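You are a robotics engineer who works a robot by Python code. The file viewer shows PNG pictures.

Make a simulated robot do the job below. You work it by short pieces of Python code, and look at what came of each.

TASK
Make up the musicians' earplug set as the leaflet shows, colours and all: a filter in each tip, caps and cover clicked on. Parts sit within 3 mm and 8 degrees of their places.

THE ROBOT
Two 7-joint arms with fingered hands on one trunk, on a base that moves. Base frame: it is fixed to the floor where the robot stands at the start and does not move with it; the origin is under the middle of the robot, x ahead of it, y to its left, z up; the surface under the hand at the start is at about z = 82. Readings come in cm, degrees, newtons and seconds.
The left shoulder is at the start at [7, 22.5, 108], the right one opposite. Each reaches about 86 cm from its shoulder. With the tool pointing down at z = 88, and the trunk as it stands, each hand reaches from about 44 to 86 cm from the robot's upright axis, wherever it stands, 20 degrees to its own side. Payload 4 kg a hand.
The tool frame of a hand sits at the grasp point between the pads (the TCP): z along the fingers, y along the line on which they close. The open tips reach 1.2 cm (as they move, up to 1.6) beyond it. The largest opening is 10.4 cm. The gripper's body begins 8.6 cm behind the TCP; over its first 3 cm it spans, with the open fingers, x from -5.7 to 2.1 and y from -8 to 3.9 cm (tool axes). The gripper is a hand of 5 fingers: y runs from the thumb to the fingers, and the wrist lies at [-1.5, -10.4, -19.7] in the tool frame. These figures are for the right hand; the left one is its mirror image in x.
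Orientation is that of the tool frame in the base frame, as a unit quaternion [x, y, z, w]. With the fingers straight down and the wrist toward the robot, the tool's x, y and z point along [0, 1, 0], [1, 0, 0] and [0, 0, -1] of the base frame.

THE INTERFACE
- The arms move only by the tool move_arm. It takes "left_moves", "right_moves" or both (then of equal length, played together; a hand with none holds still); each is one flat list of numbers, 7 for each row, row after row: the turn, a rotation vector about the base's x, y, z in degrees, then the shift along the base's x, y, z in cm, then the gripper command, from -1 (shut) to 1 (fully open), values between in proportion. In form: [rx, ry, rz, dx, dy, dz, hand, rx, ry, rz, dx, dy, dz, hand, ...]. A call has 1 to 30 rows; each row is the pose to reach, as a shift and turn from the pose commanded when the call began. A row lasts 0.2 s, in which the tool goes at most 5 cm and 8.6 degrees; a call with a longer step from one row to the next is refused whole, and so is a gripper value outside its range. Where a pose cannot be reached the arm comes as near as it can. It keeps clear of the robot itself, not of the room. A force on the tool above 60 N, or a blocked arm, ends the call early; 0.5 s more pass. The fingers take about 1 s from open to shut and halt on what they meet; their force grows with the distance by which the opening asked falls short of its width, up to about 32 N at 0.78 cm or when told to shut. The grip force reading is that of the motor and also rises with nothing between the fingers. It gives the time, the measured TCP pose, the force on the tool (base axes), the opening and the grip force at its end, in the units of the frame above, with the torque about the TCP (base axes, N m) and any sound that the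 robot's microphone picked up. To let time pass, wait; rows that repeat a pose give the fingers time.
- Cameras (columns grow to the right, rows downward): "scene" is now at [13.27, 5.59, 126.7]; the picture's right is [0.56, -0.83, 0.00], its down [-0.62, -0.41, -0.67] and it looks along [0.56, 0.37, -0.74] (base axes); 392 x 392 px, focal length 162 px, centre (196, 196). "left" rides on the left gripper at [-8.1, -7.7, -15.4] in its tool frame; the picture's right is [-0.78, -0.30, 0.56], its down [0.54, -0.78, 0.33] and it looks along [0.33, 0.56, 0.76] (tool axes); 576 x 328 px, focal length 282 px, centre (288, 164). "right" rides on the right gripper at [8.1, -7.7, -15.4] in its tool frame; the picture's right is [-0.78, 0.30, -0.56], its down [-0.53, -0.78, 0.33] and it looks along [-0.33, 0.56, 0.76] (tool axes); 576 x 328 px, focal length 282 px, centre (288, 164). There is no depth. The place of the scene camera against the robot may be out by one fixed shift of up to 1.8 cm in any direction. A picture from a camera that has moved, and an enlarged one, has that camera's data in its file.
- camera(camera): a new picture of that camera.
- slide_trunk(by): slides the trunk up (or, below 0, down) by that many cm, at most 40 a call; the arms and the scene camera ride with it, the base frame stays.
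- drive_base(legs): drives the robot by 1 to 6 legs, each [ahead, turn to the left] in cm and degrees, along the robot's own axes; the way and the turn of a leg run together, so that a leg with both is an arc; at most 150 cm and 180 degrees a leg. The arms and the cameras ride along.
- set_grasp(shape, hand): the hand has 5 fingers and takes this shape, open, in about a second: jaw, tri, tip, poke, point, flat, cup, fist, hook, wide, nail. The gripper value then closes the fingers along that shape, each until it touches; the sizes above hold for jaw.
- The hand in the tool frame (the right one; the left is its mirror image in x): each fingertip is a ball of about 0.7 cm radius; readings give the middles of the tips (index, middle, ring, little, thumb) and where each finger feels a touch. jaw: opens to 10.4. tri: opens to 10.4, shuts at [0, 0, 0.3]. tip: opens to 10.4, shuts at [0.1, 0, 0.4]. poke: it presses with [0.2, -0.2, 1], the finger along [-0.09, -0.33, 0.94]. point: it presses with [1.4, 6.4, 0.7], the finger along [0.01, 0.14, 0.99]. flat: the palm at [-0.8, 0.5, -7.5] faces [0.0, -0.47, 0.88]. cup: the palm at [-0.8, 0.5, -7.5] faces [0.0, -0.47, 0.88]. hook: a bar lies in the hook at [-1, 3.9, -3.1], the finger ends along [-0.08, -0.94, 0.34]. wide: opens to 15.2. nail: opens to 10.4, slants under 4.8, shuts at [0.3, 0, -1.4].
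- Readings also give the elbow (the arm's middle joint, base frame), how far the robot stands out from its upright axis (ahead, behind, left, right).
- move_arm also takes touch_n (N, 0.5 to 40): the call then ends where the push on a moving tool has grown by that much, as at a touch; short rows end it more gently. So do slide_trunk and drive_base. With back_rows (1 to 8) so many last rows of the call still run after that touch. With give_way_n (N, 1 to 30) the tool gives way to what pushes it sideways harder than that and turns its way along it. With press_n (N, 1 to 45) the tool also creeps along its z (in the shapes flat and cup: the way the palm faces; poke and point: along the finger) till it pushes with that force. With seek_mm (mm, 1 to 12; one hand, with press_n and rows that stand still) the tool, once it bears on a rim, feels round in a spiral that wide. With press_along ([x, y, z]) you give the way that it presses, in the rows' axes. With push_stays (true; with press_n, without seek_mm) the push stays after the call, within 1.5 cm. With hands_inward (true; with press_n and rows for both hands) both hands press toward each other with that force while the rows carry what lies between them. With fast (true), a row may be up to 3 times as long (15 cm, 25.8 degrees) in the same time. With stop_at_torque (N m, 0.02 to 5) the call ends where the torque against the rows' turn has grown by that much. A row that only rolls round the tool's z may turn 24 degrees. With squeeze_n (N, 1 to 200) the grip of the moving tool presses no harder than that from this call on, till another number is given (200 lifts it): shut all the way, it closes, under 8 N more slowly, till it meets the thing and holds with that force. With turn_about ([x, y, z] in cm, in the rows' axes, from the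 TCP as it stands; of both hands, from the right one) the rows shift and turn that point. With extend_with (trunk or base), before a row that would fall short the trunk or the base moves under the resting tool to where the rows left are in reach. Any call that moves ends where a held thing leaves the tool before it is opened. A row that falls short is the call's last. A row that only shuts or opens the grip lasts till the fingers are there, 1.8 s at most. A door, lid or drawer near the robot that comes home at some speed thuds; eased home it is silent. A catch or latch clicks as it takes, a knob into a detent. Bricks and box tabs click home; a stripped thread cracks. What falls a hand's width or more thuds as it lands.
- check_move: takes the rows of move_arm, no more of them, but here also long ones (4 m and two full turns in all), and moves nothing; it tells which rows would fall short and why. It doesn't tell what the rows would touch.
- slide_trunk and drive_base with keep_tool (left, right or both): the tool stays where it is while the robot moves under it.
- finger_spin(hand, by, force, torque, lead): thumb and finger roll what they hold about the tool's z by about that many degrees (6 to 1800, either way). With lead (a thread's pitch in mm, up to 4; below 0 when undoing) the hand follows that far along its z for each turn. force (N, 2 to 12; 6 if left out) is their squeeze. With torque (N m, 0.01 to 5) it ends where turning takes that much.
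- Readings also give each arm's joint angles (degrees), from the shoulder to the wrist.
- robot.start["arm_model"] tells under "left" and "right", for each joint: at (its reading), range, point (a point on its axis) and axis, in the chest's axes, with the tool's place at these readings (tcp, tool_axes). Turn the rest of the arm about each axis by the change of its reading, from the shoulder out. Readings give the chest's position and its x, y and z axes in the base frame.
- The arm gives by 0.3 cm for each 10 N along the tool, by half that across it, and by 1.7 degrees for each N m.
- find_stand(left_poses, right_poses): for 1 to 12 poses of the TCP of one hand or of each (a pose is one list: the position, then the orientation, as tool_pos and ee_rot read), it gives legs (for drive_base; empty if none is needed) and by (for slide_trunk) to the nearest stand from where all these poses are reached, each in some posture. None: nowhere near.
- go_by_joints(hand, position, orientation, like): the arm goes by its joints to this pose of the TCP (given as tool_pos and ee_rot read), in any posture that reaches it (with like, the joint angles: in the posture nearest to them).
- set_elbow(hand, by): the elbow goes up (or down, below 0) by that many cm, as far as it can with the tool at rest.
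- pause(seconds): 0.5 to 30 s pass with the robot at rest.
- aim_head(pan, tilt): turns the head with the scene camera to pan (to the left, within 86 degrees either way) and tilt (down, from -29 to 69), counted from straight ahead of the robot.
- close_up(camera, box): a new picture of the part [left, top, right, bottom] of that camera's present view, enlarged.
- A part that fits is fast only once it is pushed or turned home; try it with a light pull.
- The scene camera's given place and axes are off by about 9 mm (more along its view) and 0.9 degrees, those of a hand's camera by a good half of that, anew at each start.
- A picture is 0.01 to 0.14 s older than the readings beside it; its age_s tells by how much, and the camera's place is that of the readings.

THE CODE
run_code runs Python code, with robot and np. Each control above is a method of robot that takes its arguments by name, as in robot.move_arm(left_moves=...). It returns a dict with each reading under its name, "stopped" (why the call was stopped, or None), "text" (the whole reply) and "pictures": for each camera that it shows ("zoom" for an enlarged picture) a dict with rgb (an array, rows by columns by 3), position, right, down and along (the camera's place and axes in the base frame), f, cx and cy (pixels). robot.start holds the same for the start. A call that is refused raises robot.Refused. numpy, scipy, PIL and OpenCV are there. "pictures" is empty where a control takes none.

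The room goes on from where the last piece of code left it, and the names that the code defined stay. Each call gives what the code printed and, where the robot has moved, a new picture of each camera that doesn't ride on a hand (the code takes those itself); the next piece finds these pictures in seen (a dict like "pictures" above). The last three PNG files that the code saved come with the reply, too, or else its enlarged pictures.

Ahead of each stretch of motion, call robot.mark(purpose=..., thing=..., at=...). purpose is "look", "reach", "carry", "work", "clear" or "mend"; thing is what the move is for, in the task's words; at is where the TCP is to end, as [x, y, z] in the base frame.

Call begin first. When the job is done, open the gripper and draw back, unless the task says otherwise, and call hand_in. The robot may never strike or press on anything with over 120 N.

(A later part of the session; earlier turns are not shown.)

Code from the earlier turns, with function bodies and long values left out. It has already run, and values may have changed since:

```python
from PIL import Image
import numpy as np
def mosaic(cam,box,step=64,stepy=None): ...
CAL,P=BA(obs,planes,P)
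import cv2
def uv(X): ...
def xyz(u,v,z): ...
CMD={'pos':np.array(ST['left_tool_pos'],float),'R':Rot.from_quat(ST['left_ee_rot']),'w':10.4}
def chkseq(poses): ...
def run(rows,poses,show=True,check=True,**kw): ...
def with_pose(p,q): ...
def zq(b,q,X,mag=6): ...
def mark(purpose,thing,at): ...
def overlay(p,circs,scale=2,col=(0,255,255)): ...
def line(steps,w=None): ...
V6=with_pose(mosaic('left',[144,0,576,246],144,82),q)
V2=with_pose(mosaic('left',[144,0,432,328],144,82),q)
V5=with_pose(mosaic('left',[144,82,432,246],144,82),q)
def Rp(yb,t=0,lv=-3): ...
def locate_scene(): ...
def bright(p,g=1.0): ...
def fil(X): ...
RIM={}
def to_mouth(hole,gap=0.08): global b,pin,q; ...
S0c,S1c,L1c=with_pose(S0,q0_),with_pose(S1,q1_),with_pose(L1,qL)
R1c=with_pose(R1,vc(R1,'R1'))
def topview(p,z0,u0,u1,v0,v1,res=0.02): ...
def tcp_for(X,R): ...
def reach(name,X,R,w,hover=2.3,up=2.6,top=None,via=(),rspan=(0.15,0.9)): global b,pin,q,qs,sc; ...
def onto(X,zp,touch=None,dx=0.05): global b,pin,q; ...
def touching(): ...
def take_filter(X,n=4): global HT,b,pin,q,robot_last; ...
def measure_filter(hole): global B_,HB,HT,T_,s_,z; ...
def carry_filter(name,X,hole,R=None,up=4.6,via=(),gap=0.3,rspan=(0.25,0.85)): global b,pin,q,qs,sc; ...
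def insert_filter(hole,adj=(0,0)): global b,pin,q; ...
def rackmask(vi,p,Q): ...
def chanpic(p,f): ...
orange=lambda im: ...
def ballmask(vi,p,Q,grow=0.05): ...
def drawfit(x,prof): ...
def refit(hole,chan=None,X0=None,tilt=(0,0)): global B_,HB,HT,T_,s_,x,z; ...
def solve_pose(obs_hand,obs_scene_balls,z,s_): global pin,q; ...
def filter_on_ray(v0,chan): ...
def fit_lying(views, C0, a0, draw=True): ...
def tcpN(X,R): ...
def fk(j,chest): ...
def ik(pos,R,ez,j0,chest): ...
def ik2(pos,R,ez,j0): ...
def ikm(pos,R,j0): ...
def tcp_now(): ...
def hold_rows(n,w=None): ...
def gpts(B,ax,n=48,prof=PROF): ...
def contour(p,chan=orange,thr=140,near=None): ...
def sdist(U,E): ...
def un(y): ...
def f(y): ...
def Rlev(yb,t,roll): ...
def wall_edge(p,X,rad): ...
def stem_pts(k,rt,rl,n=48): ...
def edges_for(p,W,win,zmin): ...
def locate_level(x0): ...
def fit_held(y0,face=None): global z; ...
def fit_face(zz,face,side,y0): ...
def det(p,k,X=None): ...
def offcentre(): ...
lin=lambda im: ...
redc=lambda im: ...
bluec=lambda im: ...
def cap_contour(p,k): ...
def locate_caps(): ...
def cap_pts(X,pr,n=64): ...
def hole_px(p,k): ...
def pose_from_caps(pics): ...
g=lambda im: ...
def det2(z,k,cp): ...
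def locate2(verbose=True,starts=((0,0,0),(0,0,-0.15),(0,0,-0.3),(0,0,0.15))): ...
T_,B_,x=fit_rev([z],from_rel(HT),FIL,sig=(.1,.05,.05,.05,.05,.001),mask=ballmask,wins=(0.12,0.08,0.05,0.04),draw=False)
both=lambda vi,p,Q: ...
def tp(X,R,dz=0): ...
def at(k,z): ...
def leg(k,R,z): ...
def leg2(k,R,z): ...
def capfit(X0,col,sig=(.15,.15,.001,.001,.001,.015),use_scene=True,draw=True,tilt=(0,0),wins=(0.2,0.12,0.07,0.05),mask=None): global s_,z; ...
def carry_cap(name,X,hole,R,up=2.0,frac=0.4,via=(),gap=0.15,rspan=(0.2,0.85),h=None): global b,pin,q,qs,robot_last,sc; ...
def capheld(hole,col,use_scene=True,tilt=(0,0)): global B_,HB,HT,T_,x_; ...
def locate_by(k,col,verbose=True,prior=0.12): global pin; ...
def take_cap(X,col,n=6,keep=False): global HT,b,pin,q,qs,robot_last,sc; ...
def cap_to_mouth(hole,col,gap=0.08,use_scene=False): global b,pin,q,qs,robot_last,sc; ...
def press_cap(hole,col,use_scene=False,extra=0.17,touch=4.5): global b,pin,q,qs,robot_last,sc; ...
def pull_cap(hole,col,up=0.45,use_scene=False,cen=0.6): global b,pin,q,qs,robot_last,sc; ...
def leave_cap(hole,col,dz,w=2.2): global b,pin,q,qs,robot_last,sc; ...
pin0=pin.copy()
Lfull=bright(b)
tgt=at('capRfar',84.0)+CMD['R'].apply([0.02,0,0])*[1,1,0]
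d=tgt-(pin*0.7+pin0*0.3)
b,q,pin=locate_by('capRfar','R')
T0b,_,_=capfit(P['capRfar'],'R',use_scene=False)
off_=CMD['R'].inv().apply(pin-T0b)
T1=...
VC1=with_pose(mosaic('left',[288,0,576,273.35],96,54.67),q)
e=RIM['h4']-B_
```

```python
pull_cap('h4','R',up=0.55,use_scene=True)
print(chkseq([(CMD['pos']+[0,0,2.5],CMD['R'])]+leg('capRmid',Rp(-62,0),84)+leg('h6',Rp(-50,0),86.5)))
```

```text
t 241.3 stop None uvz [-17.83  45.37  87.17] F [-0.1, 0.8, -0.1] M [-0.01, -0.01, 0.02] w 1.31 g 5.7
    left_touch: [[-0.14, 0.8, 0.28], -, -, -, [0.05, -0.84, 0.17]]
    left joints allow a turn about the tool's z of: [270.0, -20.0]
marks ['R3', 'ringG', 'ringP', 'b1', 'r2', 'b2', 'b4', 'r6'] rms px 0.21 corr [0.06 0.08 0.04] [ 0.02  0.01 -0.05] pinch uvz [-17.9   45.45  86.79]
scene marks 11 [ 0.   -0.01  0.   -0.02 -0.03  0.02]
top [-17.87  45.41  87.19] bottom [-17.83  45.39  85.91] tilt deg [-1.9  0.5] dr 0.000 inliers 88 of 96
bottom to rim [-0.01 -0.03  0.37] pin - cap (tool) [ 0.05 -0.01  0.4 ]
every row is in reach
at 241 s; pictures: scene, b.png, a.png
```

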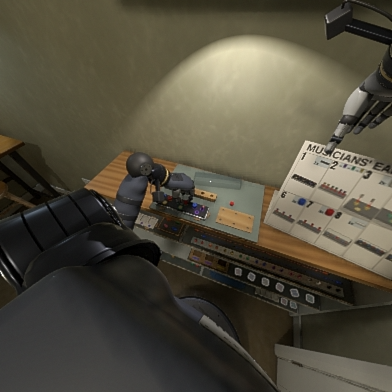

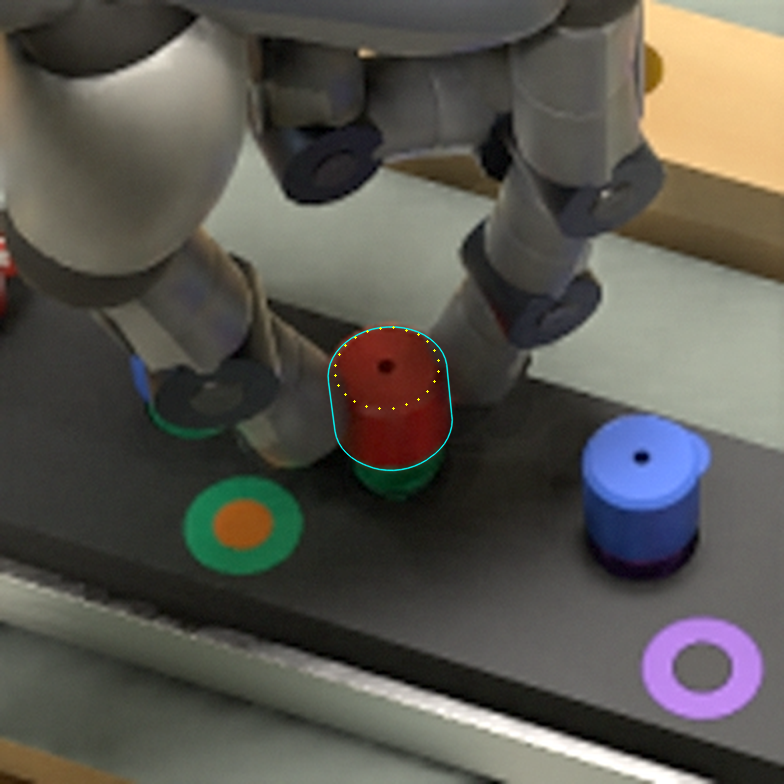

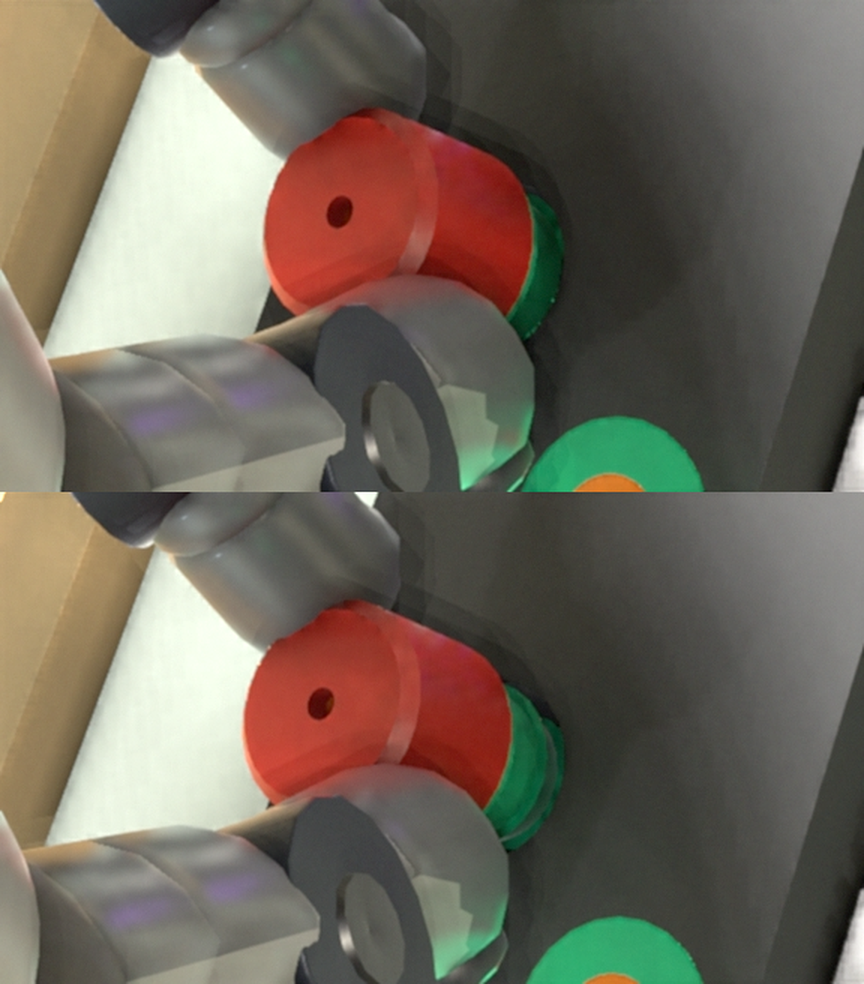

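```python
leave_cap('h4','R',0.33,2.2)
T,B,x=capfit(at('h4',86.9),'R',sig=(.15,.15,.06,.08,.08,.001)); Image.open('b.png').save('c.png')
reach('red cap',at('capRmid',83.99),Rp(-60,0),2.25,up=2.3,hover=2.0,top=CMD['pos'][2]+1.6,rspan=(0.2,0.85))
T0,B0,x_=capfit(at('capRmid',84.31),'R',use_scene=True)
```

```text
t 242.0 stop None uvz [-17.89  45.33  86.99] F [-0.1, -0.8, -0.3] M [-0.03, 0.0, 0.04] w 1.31 g 5.9
    left_touch: [[-0.09, 0.82, 0.27], -, -, -, [0.02, -0.74, 0.15]]
    left joints allow a turn about the tool's z of: [270.0, -20.0]
t 243.3 stop None uvz [-17.88  45.32  86.99] F [0.7, -0.2, 0.7] M [0.01, -0.02, -0.03] w 2.22 g 0.1
    left_mean force: [-0.19, -0.06, 0.28]
    right_mean force: [-0.26, 0.18, 0.16]
    left joints allow a turn about the tool's z of: [270.0, -20.0]
ix [-0.02, 1.79, 0.42] th [-0.1, -1.76, 0.21]
marks ['R1', 'R3', 'ringG', 'ringP', 'b1', 'r2', 'b2', 'b4', 'r6'] rms px 0.30 corr [-0.02  0.01  0.03] [-0.05 -0.05  0.01] pinch uvz [-17.86  45.51  86.52]
scene marks 11 [ 0.01 -0.   -0.   -0.02 -0.02  0.01]
top [-17.86  45.44  86.93] bottom [-17.8   45.43  85.64] tilt deg [-2.6   0.41] dr 0.000 inliers 125 of 126
t 245.9 stop None uvz [-1.24 53.03 86.55] F [0.3, 0.3, -0.4] M [-0.01, -0.03, -0.03] w 2.24 g 0.1
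    left joints allow a turn about the tool's z of: [360.0, -20.0]
ix [-0.02, 1.88, 0.39] th [-0.08, -1.77, 0.3]
marks ['b1', 'b2', 'b3', 'b4', 'b5', 'b6'] rms px 0.27 corr [-0.04  0.04 -0.05] [-0.01  0.   -0.05] pinch uvz [-1.44 53.29 86.03]
scene marks 10 [-0.   -0.01  0.01 -0.01 -0.02  0.01]
top [-1.49 53.17 84.31] bottom [-1.49 53.17 83.02] tilt deg [-0.  0.] dr 0.010 inliers 119 of 120
at 246 s; pictures: scene, c.png, a.png, b.png
```

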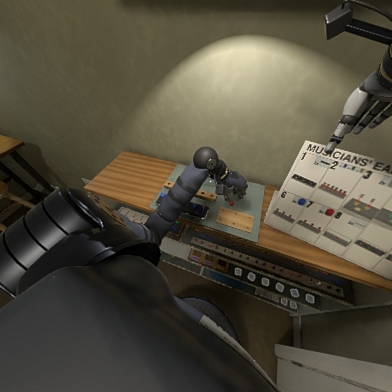

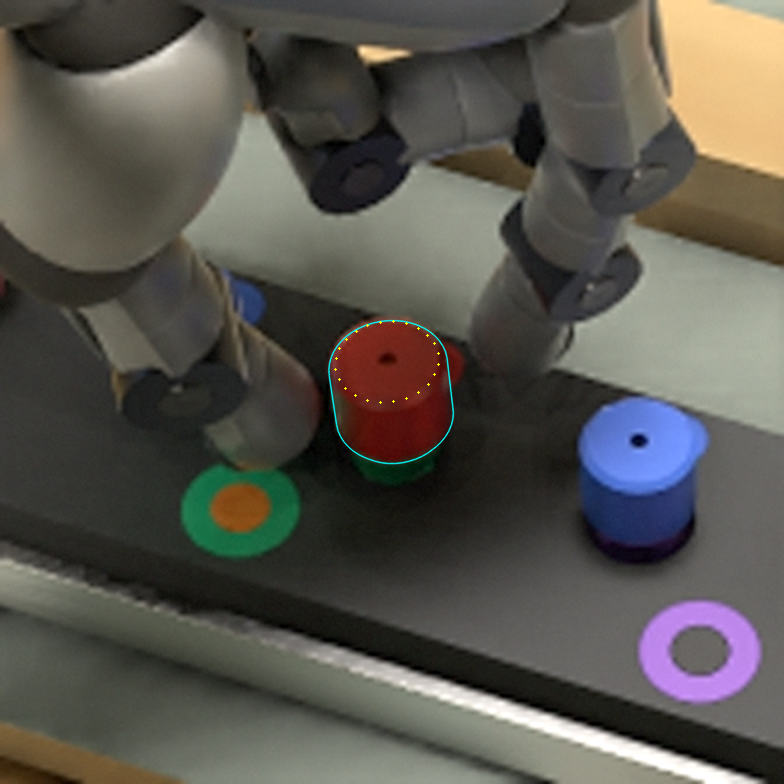

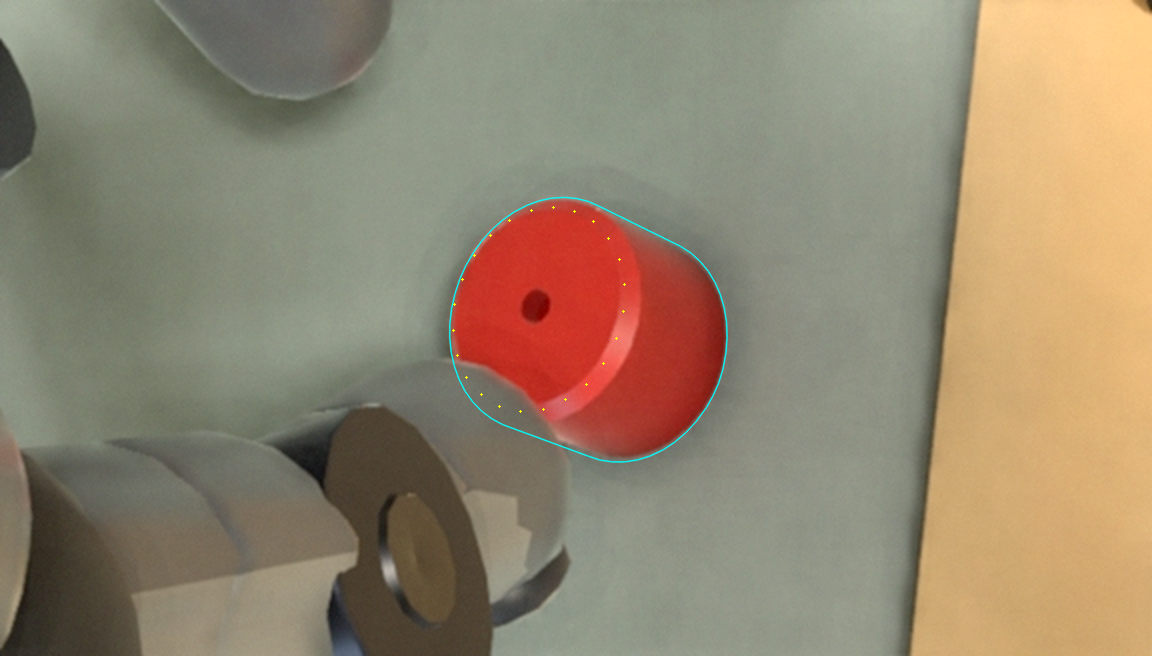

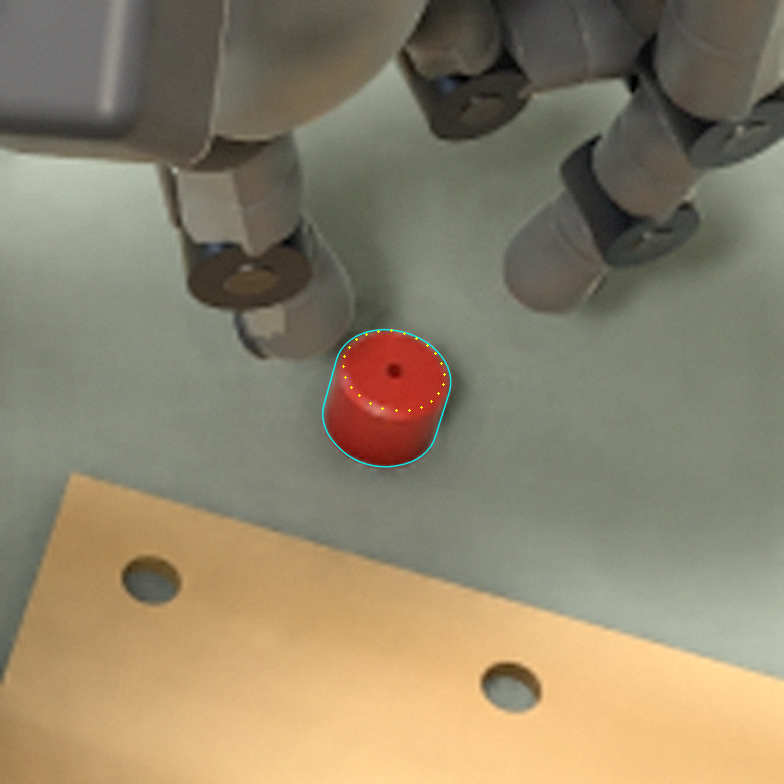

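```python
e=onto(T0,84.0,touch=3,dx=0.01); sc,qs=locate_scene()
T0b,_,_=capfit(T0,'R',use_scene=False)
off_=CMD['R'].inv().apply(pin-T0b); print('pin - cap (tool)',off_)
if -0.1<off_[0]<0.08 and 0.24<off_[2]<0.45: T1=take_cap(T0b,'R')
```

```text
t 247.2 stop None uvz [-1.42 53.01 84.38] F [-0.9, 0.2, 0.4] M [-0.01, 0.01, 0.03] w 2.24 g 0.2
    left joints allow a turn about the tool's z of: [360.0, -20.0]
marks ['b1', 'b2', 'b3', 'b4', 'b5', 'b6'] rms px 0.24 corr [-0.05  0.04 -0.03] [ 0.02  0.02 -0.07] pinch uvz [-1.51 53.18 83.97]
left to go, tool axes [-0.    0.01 -0.03]
scene marks 10 [-0.   -0.01  0.01 -0.02 -0.02  0.01]
top [-1.49 53.16 84.31] bottom [-1.49 53.16 83.02] tilt deg [ 0. -0.] dr 0.005 inliers 59 of 61
pin - cap (tool) [ 0.02 -0.02  0.34]
t 248.5 stop None uvz [-1.42 53.   84.39] F [-0.2, 0.1, 0.0] M [0.02, -0.04, 0.0] w 1.03 g 5.7
    left_mean force: [0.07, 0.05, 0.05]
    left_touch: [[-0.05, 0.64, 0.34], -, -, -, [-0.06, -0.85, 0.16]]
    right_mean force: [-0.04, -0.09, -0.03]
    left joints allow a turn about the tool's z of: [360.0, -20.0]
ix [-0.12, 1.22, 0.41] th [-0.01, -1.36, 0.29]
touch minus tips, tool [ 0.01 -0.03 -0.1 ] uvz [-0.04 -0.01  0.1 ]
top [-1.52 53.15 84.31] bottom [-1.53 53.16 83.02] tilt deg [ 0.35 -0.06] dr 0.000 inliers 33 of 52
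pin - cap (tool) [ 0.   -0.01  0.33]
at 248 s; pictures: scene, a.png, b.png
```

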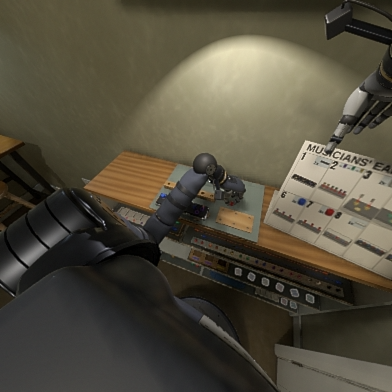

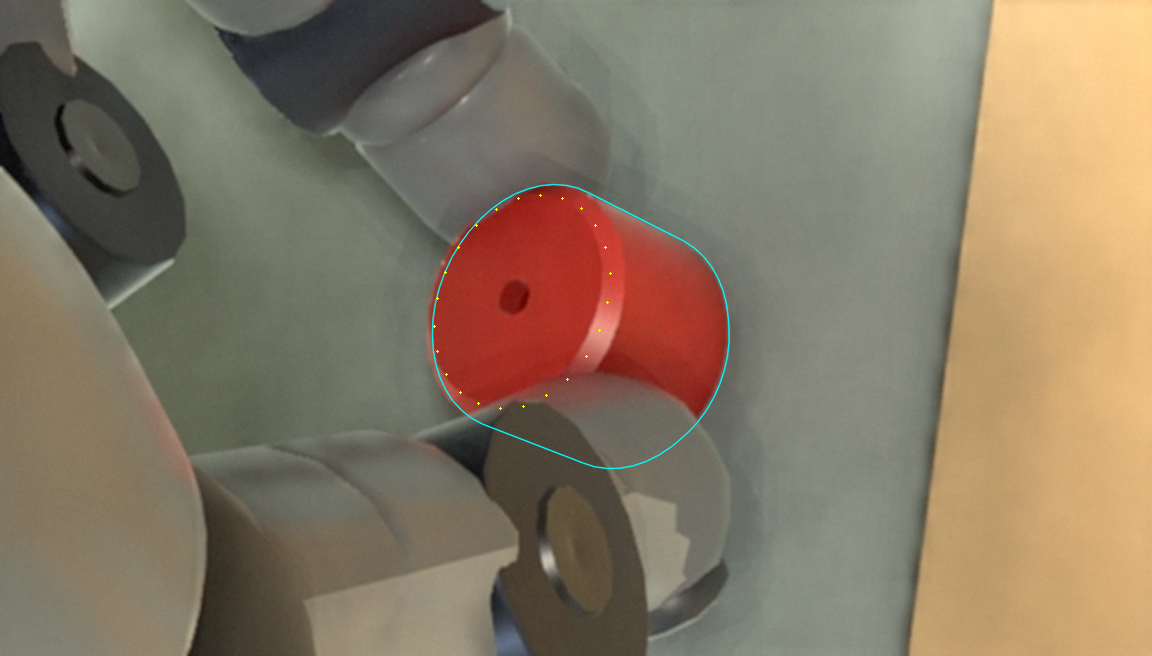

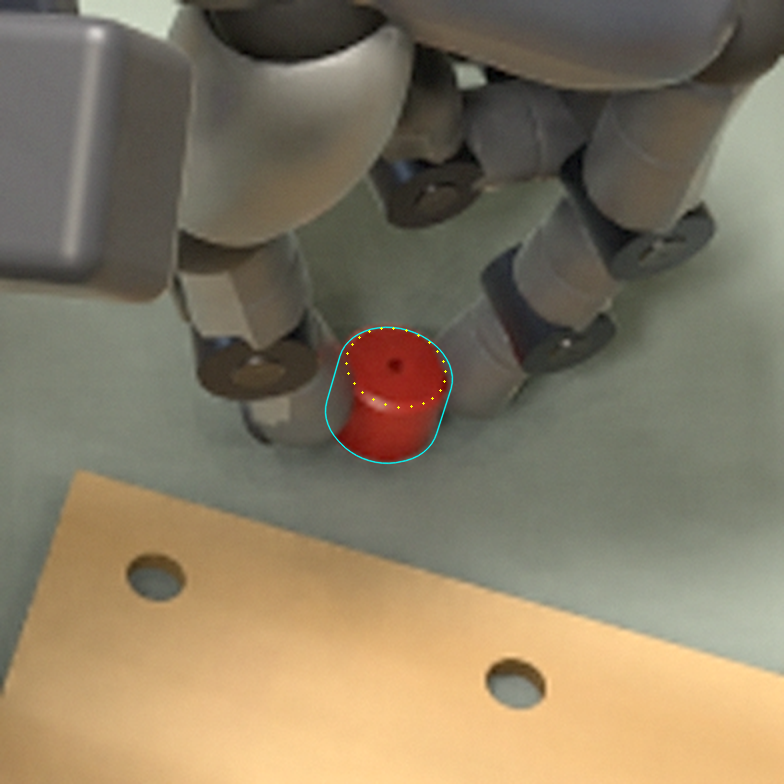

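```python
carry_cap('red cap',T1,'h6',Rp(-50,0),up=2.4,frac=0.45,rspan=(0.2,0.85))
capheld('h6','R',use_scene=True)
```

```text
t 250.8 stop None uvz [-11.15  45.11  88.14] F [-0.2, 0.7, -0.2] M [0.0, -0.01, -0.02] w 0.95 g 5.7
    left_touch: [[-0.13, 0.7, 0.27], -, -, -, [0.01, -0.87, 0.17]]
    left joints allow a turn about the tool's z of: [280.0, -10.0]
ix [-0.05, 1.08, 0.32] th [-0.01, -1.36, 0.29]
touch minus tips, tool [-0.03  0.05 -0.08] uvz [0.06 0.01 0.09]
marks ['ringP', 'b1', 'b2', 'r3', 'b3', 'r4', 'b4', 'b5', 'r6', 'b6'] rms px 0.23 corr [ 0.12  0.03 -0.08] [-0.1  -0.03 -0.  ] pinch uvz [-11.26  45.3   87.74]
scene marks 8 [ 0.   -0.   -0.   -0.03 -0.02  0.02]
top [-11.3   45.26  88.12] bottom [-11.28  45.24  86.83] tilt deg [-1.27  0.88] dr 0.000 inliers 83 of 92
bottom to rim [-0.    0.13 -0.55] pin - cap (tool) [-0.    0.03  0.37]
at 251 s; pictures: scene, a.png, b.png
```

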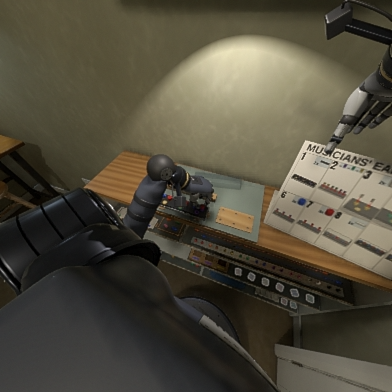

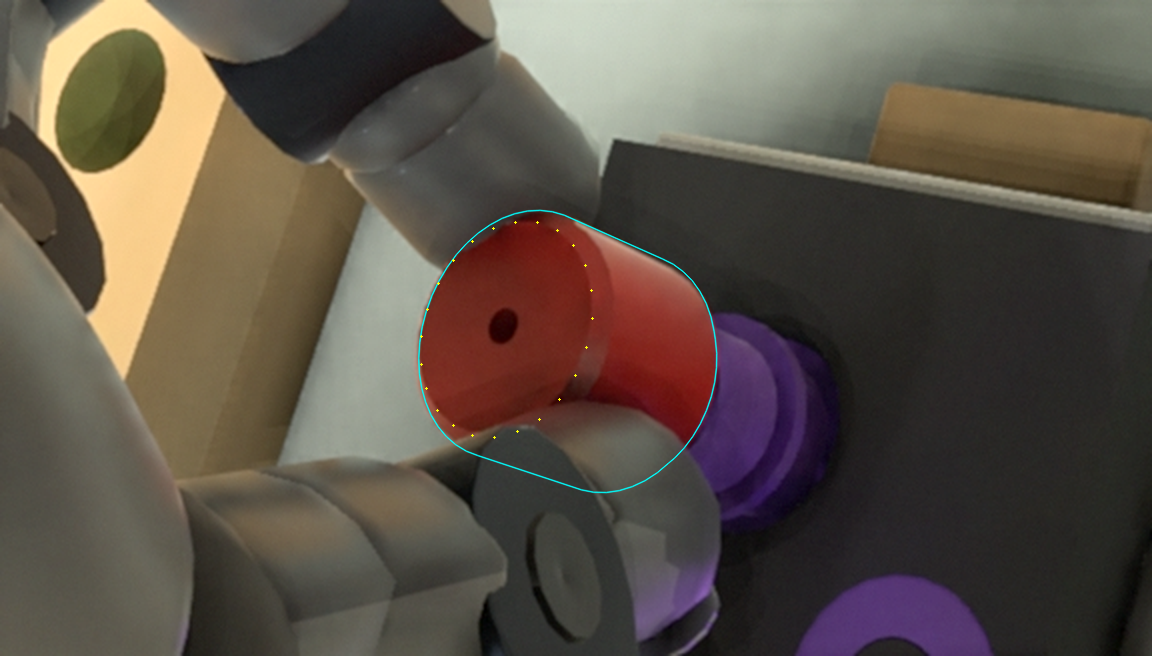

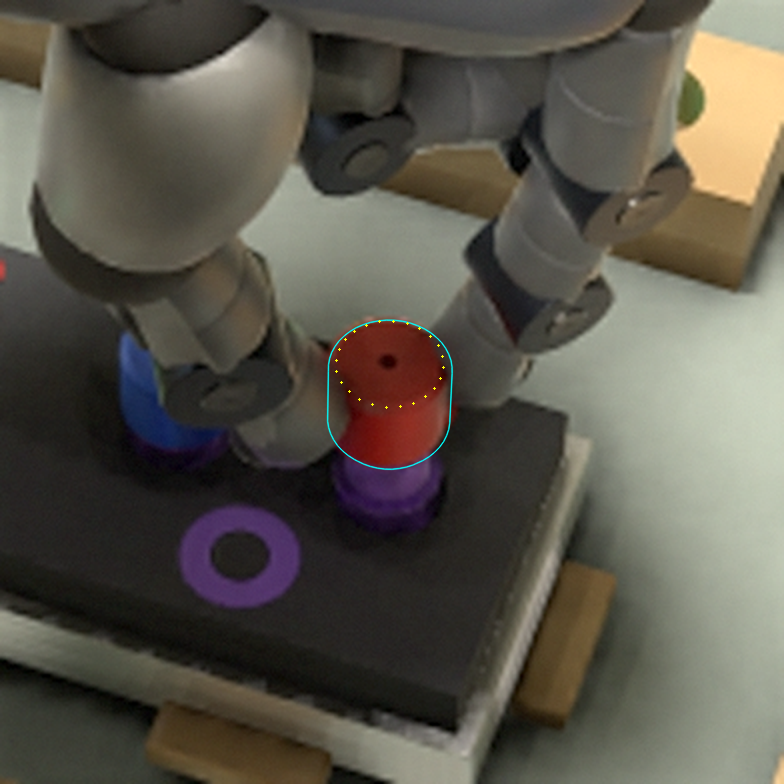

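```python
mark('carry','red cap',CMD['pos']+(RIM['h6']-B_)+[0,0,0.08])
cap_to_mouth('h6','R',use_scene=True)
e=RIM['h6']-B_
if np.linalg.norm(e[:2])<0.15: print('snap',press_cap('h6','R',use_scene=True,extra=0.24))
```

```text
marks ['ringP', 'b1', 'b2', 'b3', 'r4', 'b4', 'b5', 'r6', 'b6'] rms px 0.27 corr [-0.13  0.03 -0.01] [-0.01 -0.03 -0.  ] pinch uvz [-11.28  45.44  87.35]
scene marks 8 [ 0.   -0.   -0.   -0.02 -0.02  0.02]
top [-11.32  45.37  87.75] bottom [-11.3   45.36  86.46] tilt deg [-0.91  0.63] dr 0.000 inliers 82 of 93
bottom to rim [ 0.02  0.01 -0.18] pin - cap (tool) [0.02 0.05 0.4 ]
t 252.9 stop None uvz [-11.18  45.35  86.77] F [0.1, -0.3, 4.2] M [-0.03, -0.01, -0.01] w 0.95 g 6.0
    left_touch: [[-0.1, 0.73, 0.44], -, -, -, [-0.02, -0.77, 0.34]]
    left joints allow a turn about the tool's z of: [290.0, -20.0]
    heard: snap
moved uvz [ 0.01  0.04 -1.02]
ix [-0.05, 1.08, 0.32] th [-0.01, -1.36, 0.29]
marks ['ringP', 'b1', 'b2', 'b3', 'r4', 'b4', 'b5', 'b6'] rms px 0.29 corr [ 0.08  0.08 -0.02] [-0.08 -0.06  0.06] pinch uvz [-11.25  45.44  86.36]
scene marks 8 [ 0.   -0.01  0.   -0.03 -0.02  0.01]
top [-11.28  45.42  86.81] bottom [-11.24  45.42  85.52] tilt deg [-1.44 -0.01] dr 0.000 inliers 81 of 92
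bottom to rim [-0.03 -0.05  0.76] pin - cap (tool) [-0.    0.02  0.45]
snap True
at 253 s; pictures: scene, a.png, b.png
```

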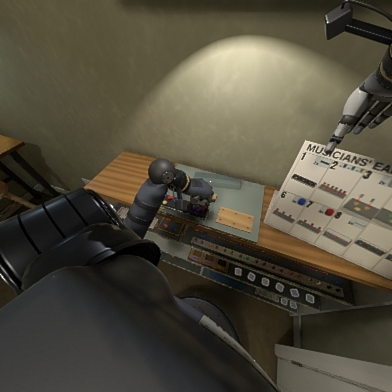

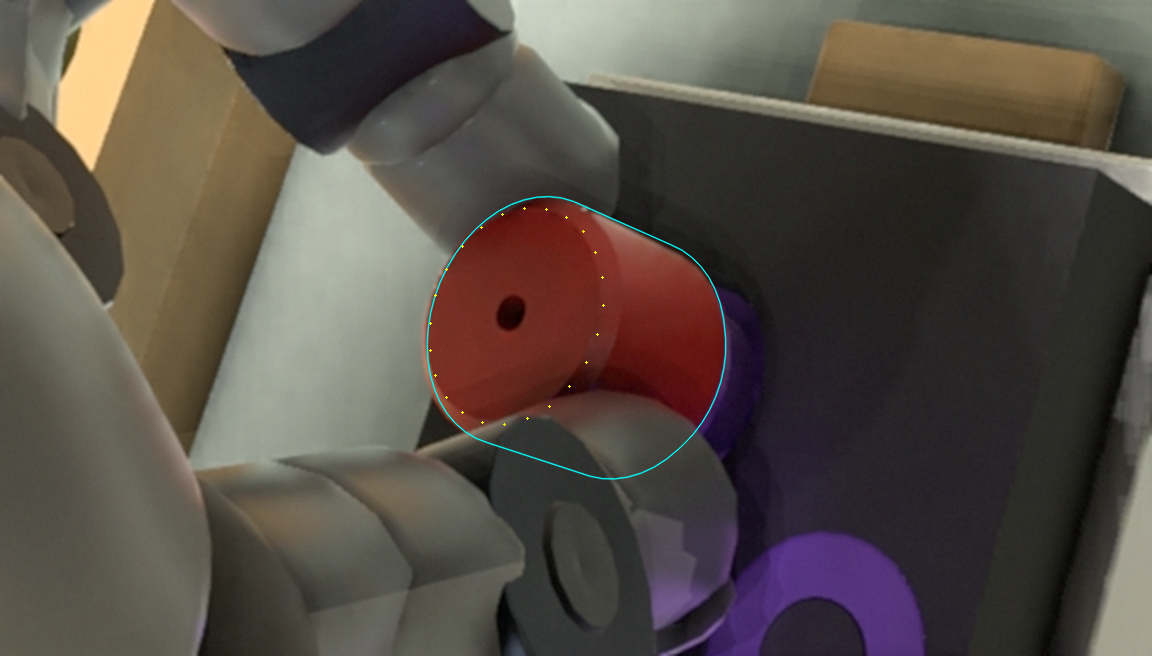

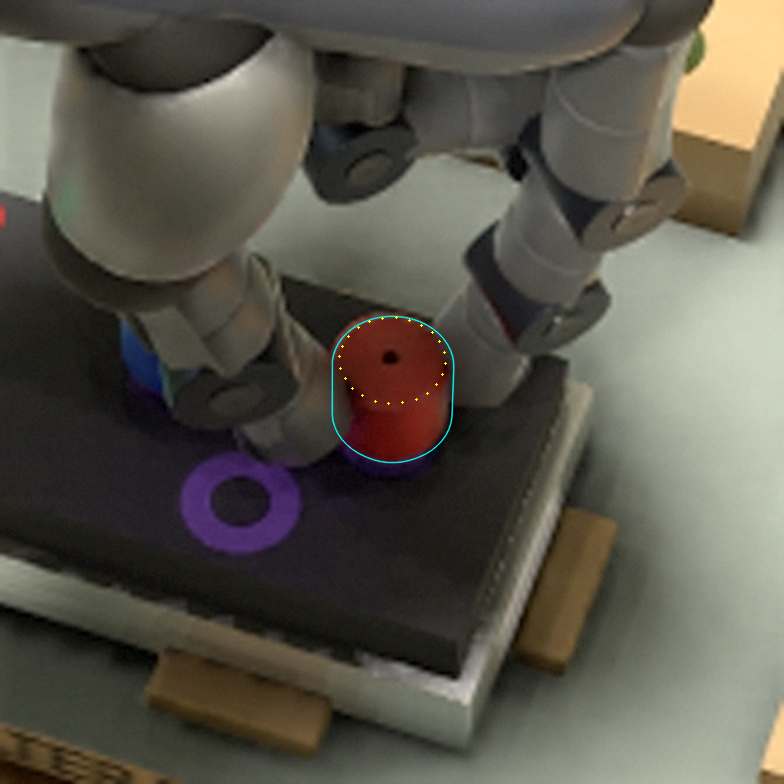

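```python
pull_cap('h6','R',up=0.55,use_scene=True)
```

```text
t 253.6 stop None uvz [-11.2   45.31  87.24] F [0.7, -0.4, 0.1] M [0.0, -0.03, 0.01] w 0.95 g 6.1
    left_touch: [[-0.12, 0.71, 0.41], -, -, -, [0.03, -0.81, 0.19]]
    left joints allow a turn about the tool's z of: [280.0, -20.0]
marks ['ringP', 'b1', 'b2', 'b3', 'r4', 'b4', 'b5', 'r6', 'b6'] rms px 0.65 corr [ 0.    0.05 -0.18] [-0.14 -0.07  0.04] pinch uvz [-11.24  45.47  86.73]
scene marks 8 [ 0.01 -0.   -0.   -0.02 -0.02  0.02]
top [-11.29  45.38  87.19] bottom [-11.27  45.35  85.9 ] tilt deg [-0.97  1.19] dr 0.000 inliers 83 of 91
bottom to rim [-0.01  0.02  0.38] pin - cap (tool) [0.04 0.07 0.47]
at 254 s; pictures: scene, b.png, a.png
```

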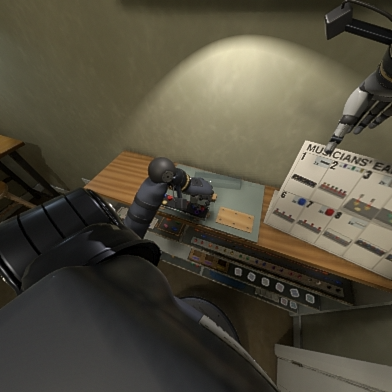

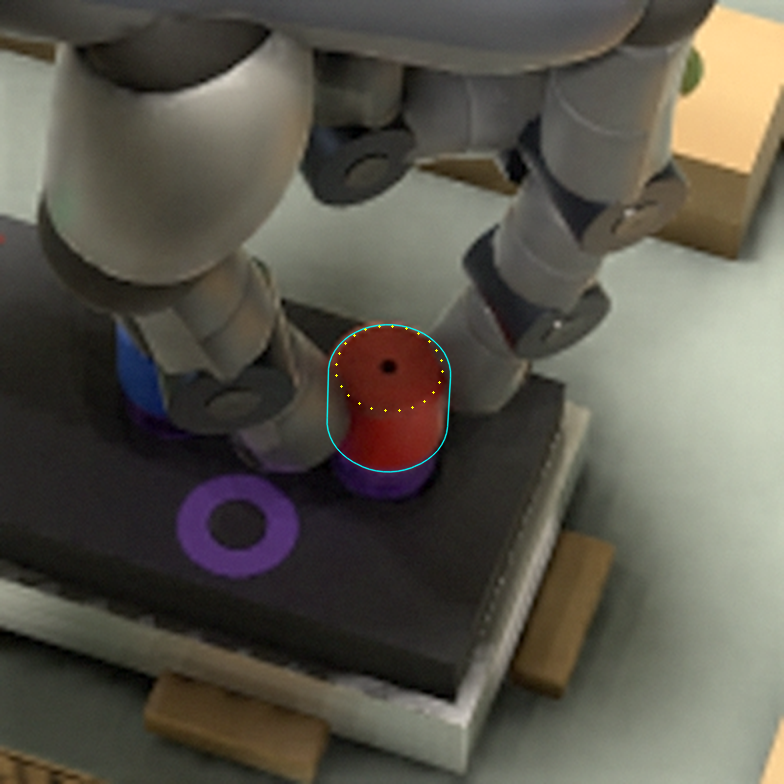

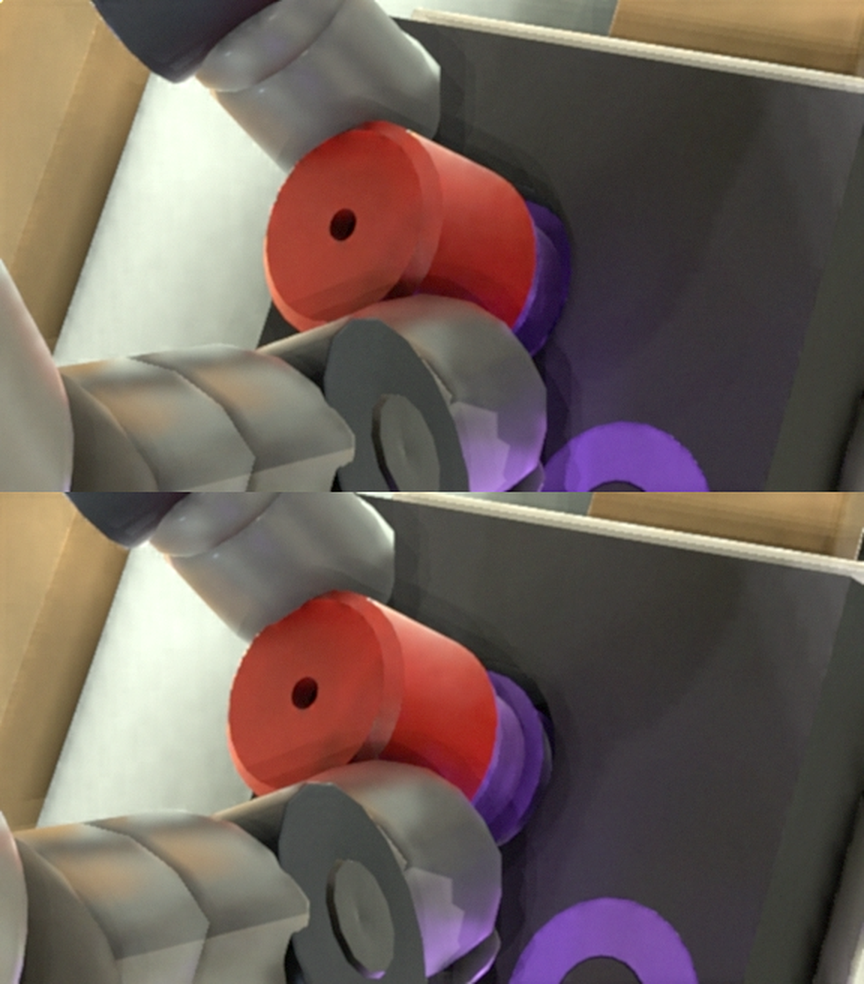

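```python
leave_cap('h6','R',0.33,2.2)
T,B,x=capfit(at('h6',86.9),'R',sig=(.15,.15,.06,.08,.08,.001),draw=False)
for n in ['S0c','S1c','L1c','R1c','V6','V2','V5','VK','Sn','VC1']:
    p=globals()[n]; print(n,p['rgb'].shape,uv(p['position']),round(p['f']))
Image.fromarray(bright(VC1)['rgb']).save('a.png')
s_=zq(sc,qs,xyz(-10,62.5,84.5),6); Image.fromarray(overlay(bright(s_),[])).save('b.png')
```

```text
t 254.2 stop None uvz [-11.15  45.28  86.86] F [-0.2, 0.1, -0.3] M [-0.01, -0.02, -0.01] w 0.95 g 5.7
    left_touch: [[-0.11, 0.69, 0.3], -, -, -, [-0.01, -0.97, 0.23]]
    left joints allow a turn about the tool's z of: [290.0, -20.0]
t 255.7 stop None uvz [-11.15  45.29  86.87] F [-0.1, -0.6, -0.1] M [0.03, -0.03, -0.01] w 2.34 g 0.1
    left_mean force: [-0.25, -0.06, -0.05]
    right_mean force: [-0.03, -0.32, -0.12]
    left joints allow a turn about the tool's z of: [290.0, -20.0]
ix [-0.05, 1.8, 0.45] th [0.0, -1.86, 0.3]
marks ['ringP', 'b1', 'b2', 'b3', 'r4', 'b4', 'b5', 'b6'] rms px 0.26 corr [ 0.13  0.06 -0.1 ] [-0.04  0.01 -0.  ] pinch uvz [-11.21  45.49  86.49]
scene marks 8 [ 0.01 -0.   -0.   -0.02 -0.02  0.02]
top [-11.28  45.39  86.92] bottom [-11.26  45.35  85.63] tilt deg [-0.99  2.2 ] dr 0.000 inliers 108 of 128
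S0c (784, 1176, 3) [ -0.66  13.09 127.02] 1319
S1c (1176, 1568, 3) [  5.67  12.98 127.46] 1407
L1c (1312, 1152, 3) [-27.48  41.69 121.36] 1130
R1c (984, 1152, 3) [  5.36  48.89 123.18] 1130
V6 (984, 1728, 3) [-13.64  42.43 101.97] 1130
V2 (1312, 1152, 3) [-28.94  42.48 102.  ] 1130
V5 (656, 1152, 3) [-17.5   42.33 101.9 ] 1130
VK (984, 1152, 3) [-37.2   46.69  96.31] 1130
Sn (784, 1176, 3) [ -1.81  12.41 126.69] 1319
VC1 (1640, 1728, 3) [-18.67  53.51  97.93] 1694
at 256 s; pictures: scene, a.png, b.png
```

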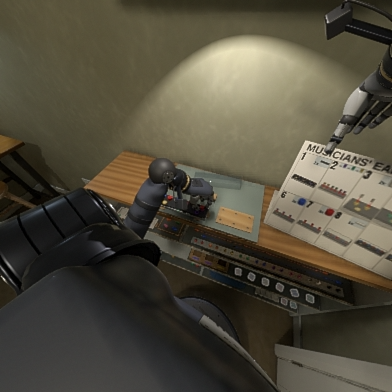

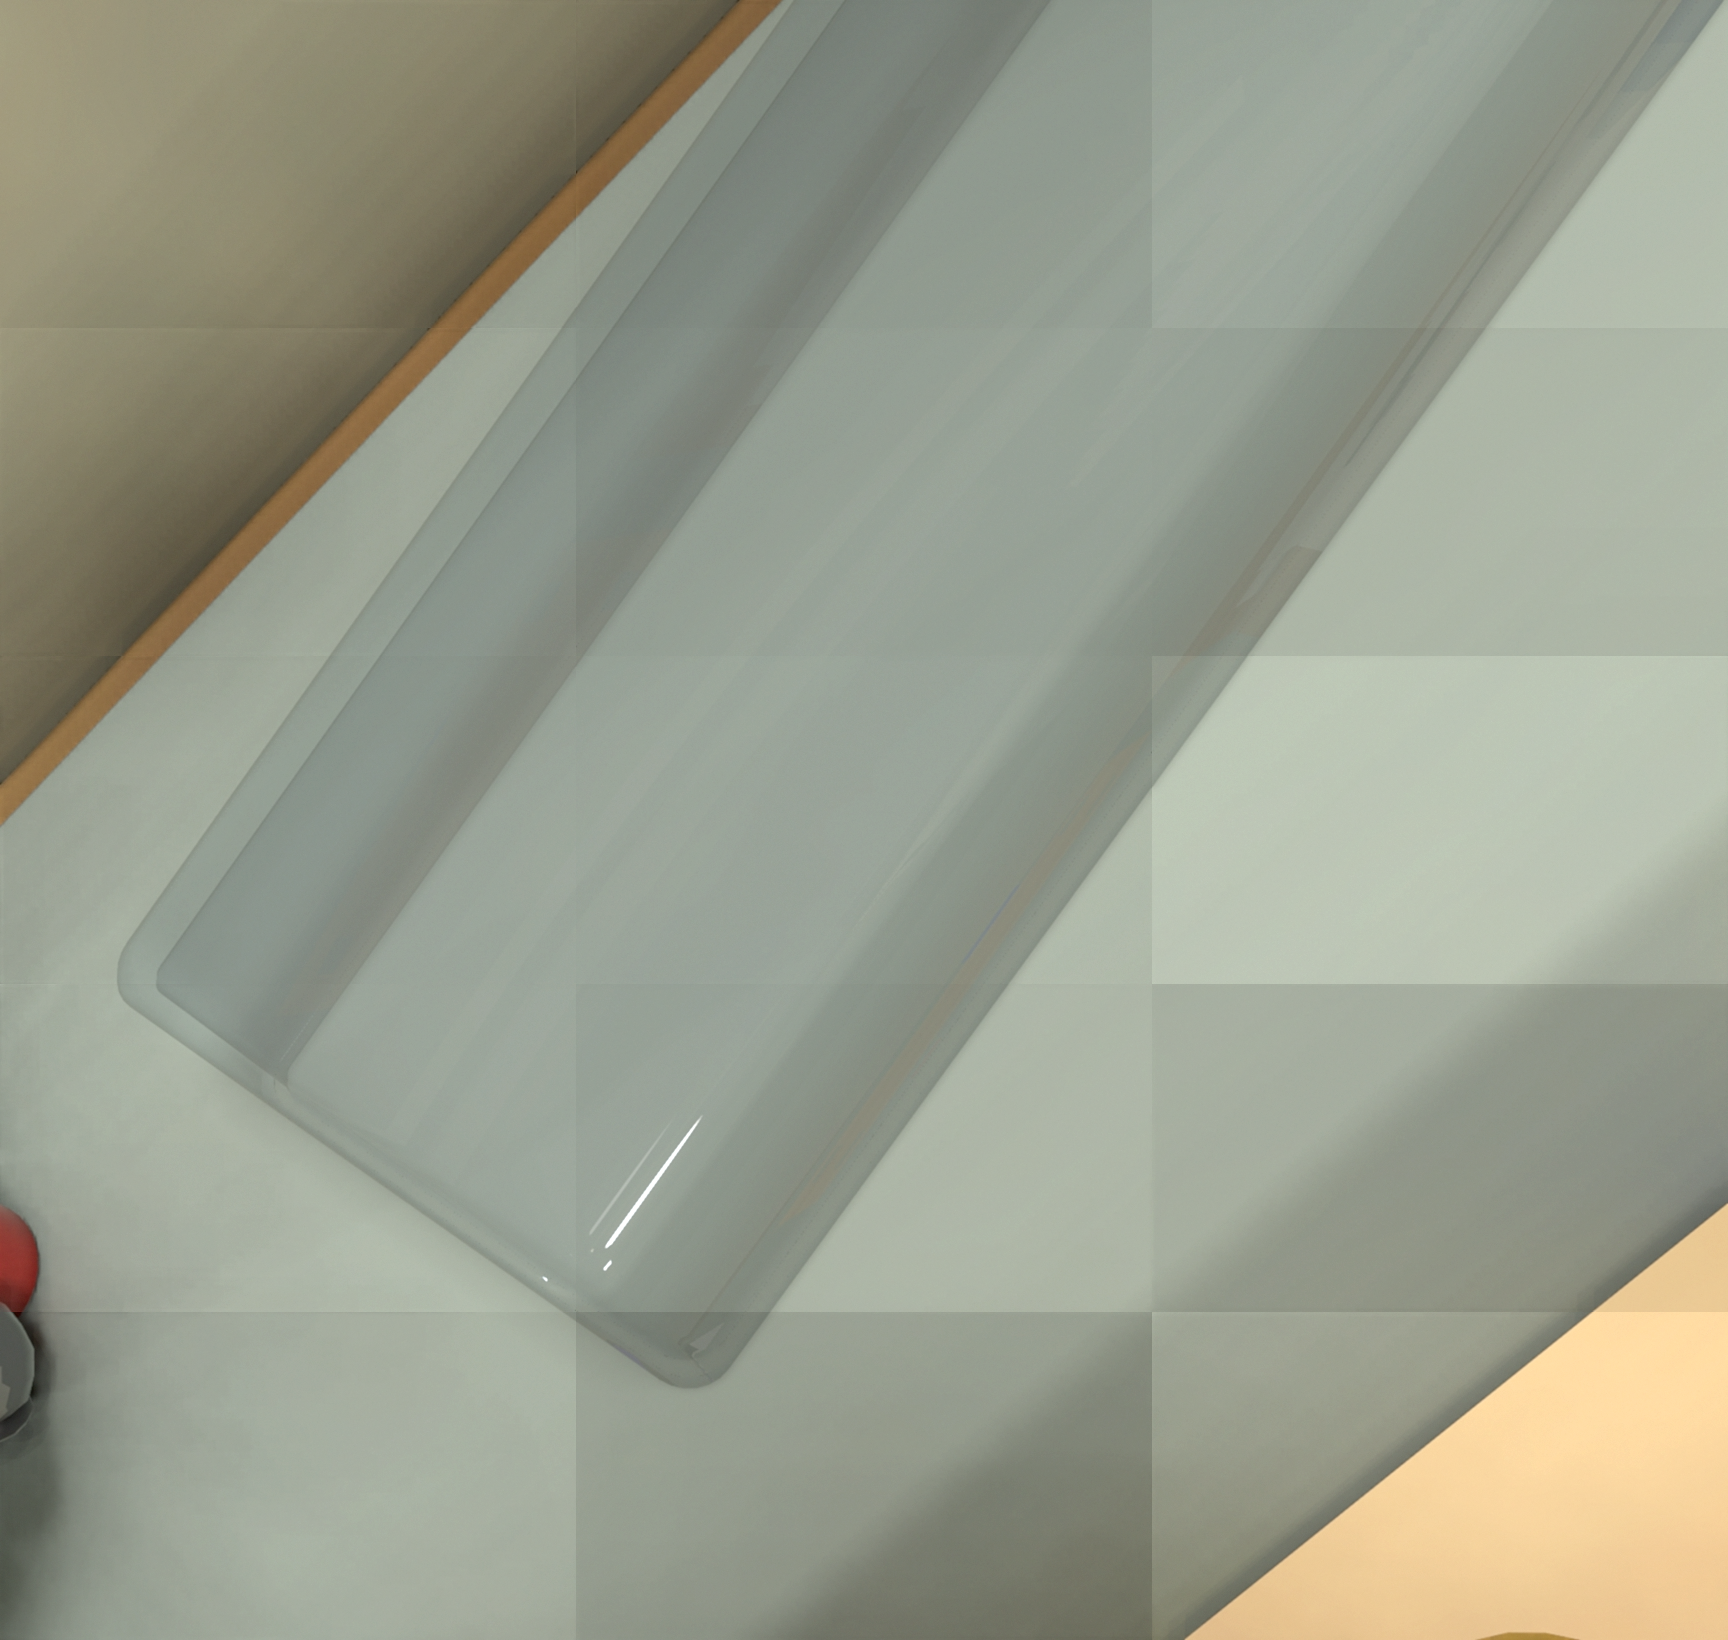

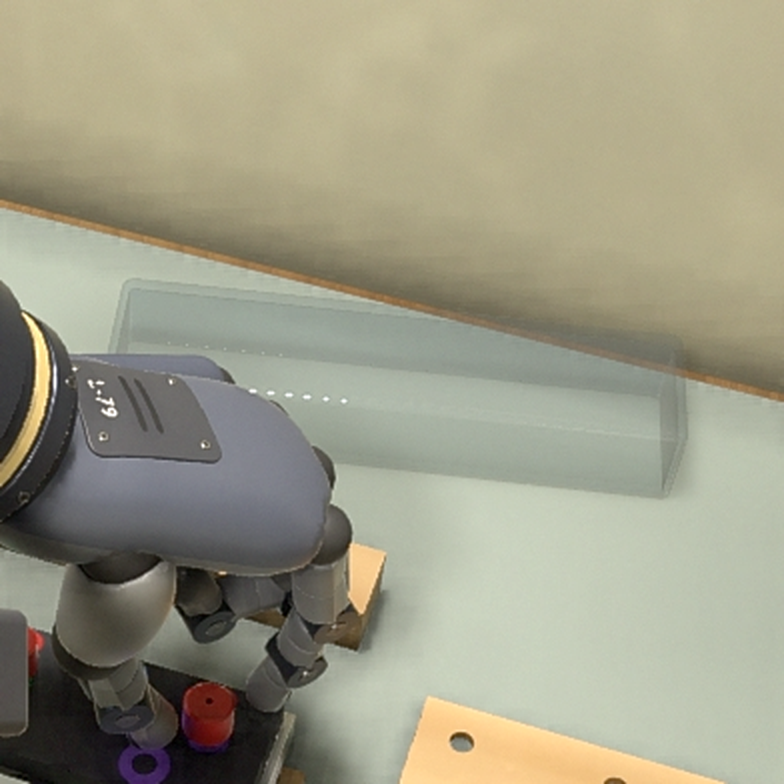

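```python
def grid(im,u0,u1,v0,v1,res,step=1):
    im=im.copy()
    for u in np.arange(np.ceil(u0),u1,step):
        x=int((u-u0)/res); cv2.line(im,(x,0),(x,8),(0,255,255),1); cv2.putText(im,'%d'%u,(x+2,18),0,0.35,(0,255,255))
    for v in np.arange(np.ceil(v0),v1,step):
        y=int((v1-v)/res); cv2.line(im,(0,y),(8,y),(0,255,255),1); cv2.putText(im,'%d'%v,(10,y+4),0,0.35,(0,255,255))
    return im
bx=(-31,-7.5,41,49.5); res=0.02
ims=[grid(topview(bright(p),85.15,*bx,res),*bx,res) for p in (L1c,S1c,R1c)]
Image.fromarray(np.vstack(ims)).save('a.png')
ims=[grid(topview(bright(p),85.15,*bx,res),*bx,res) for p in (V6,V2,V5)]
Image.fromarray(np.vstack(ims)).save('b.png')
```

```text
at 256 s; pictures: a.png, b.png
```

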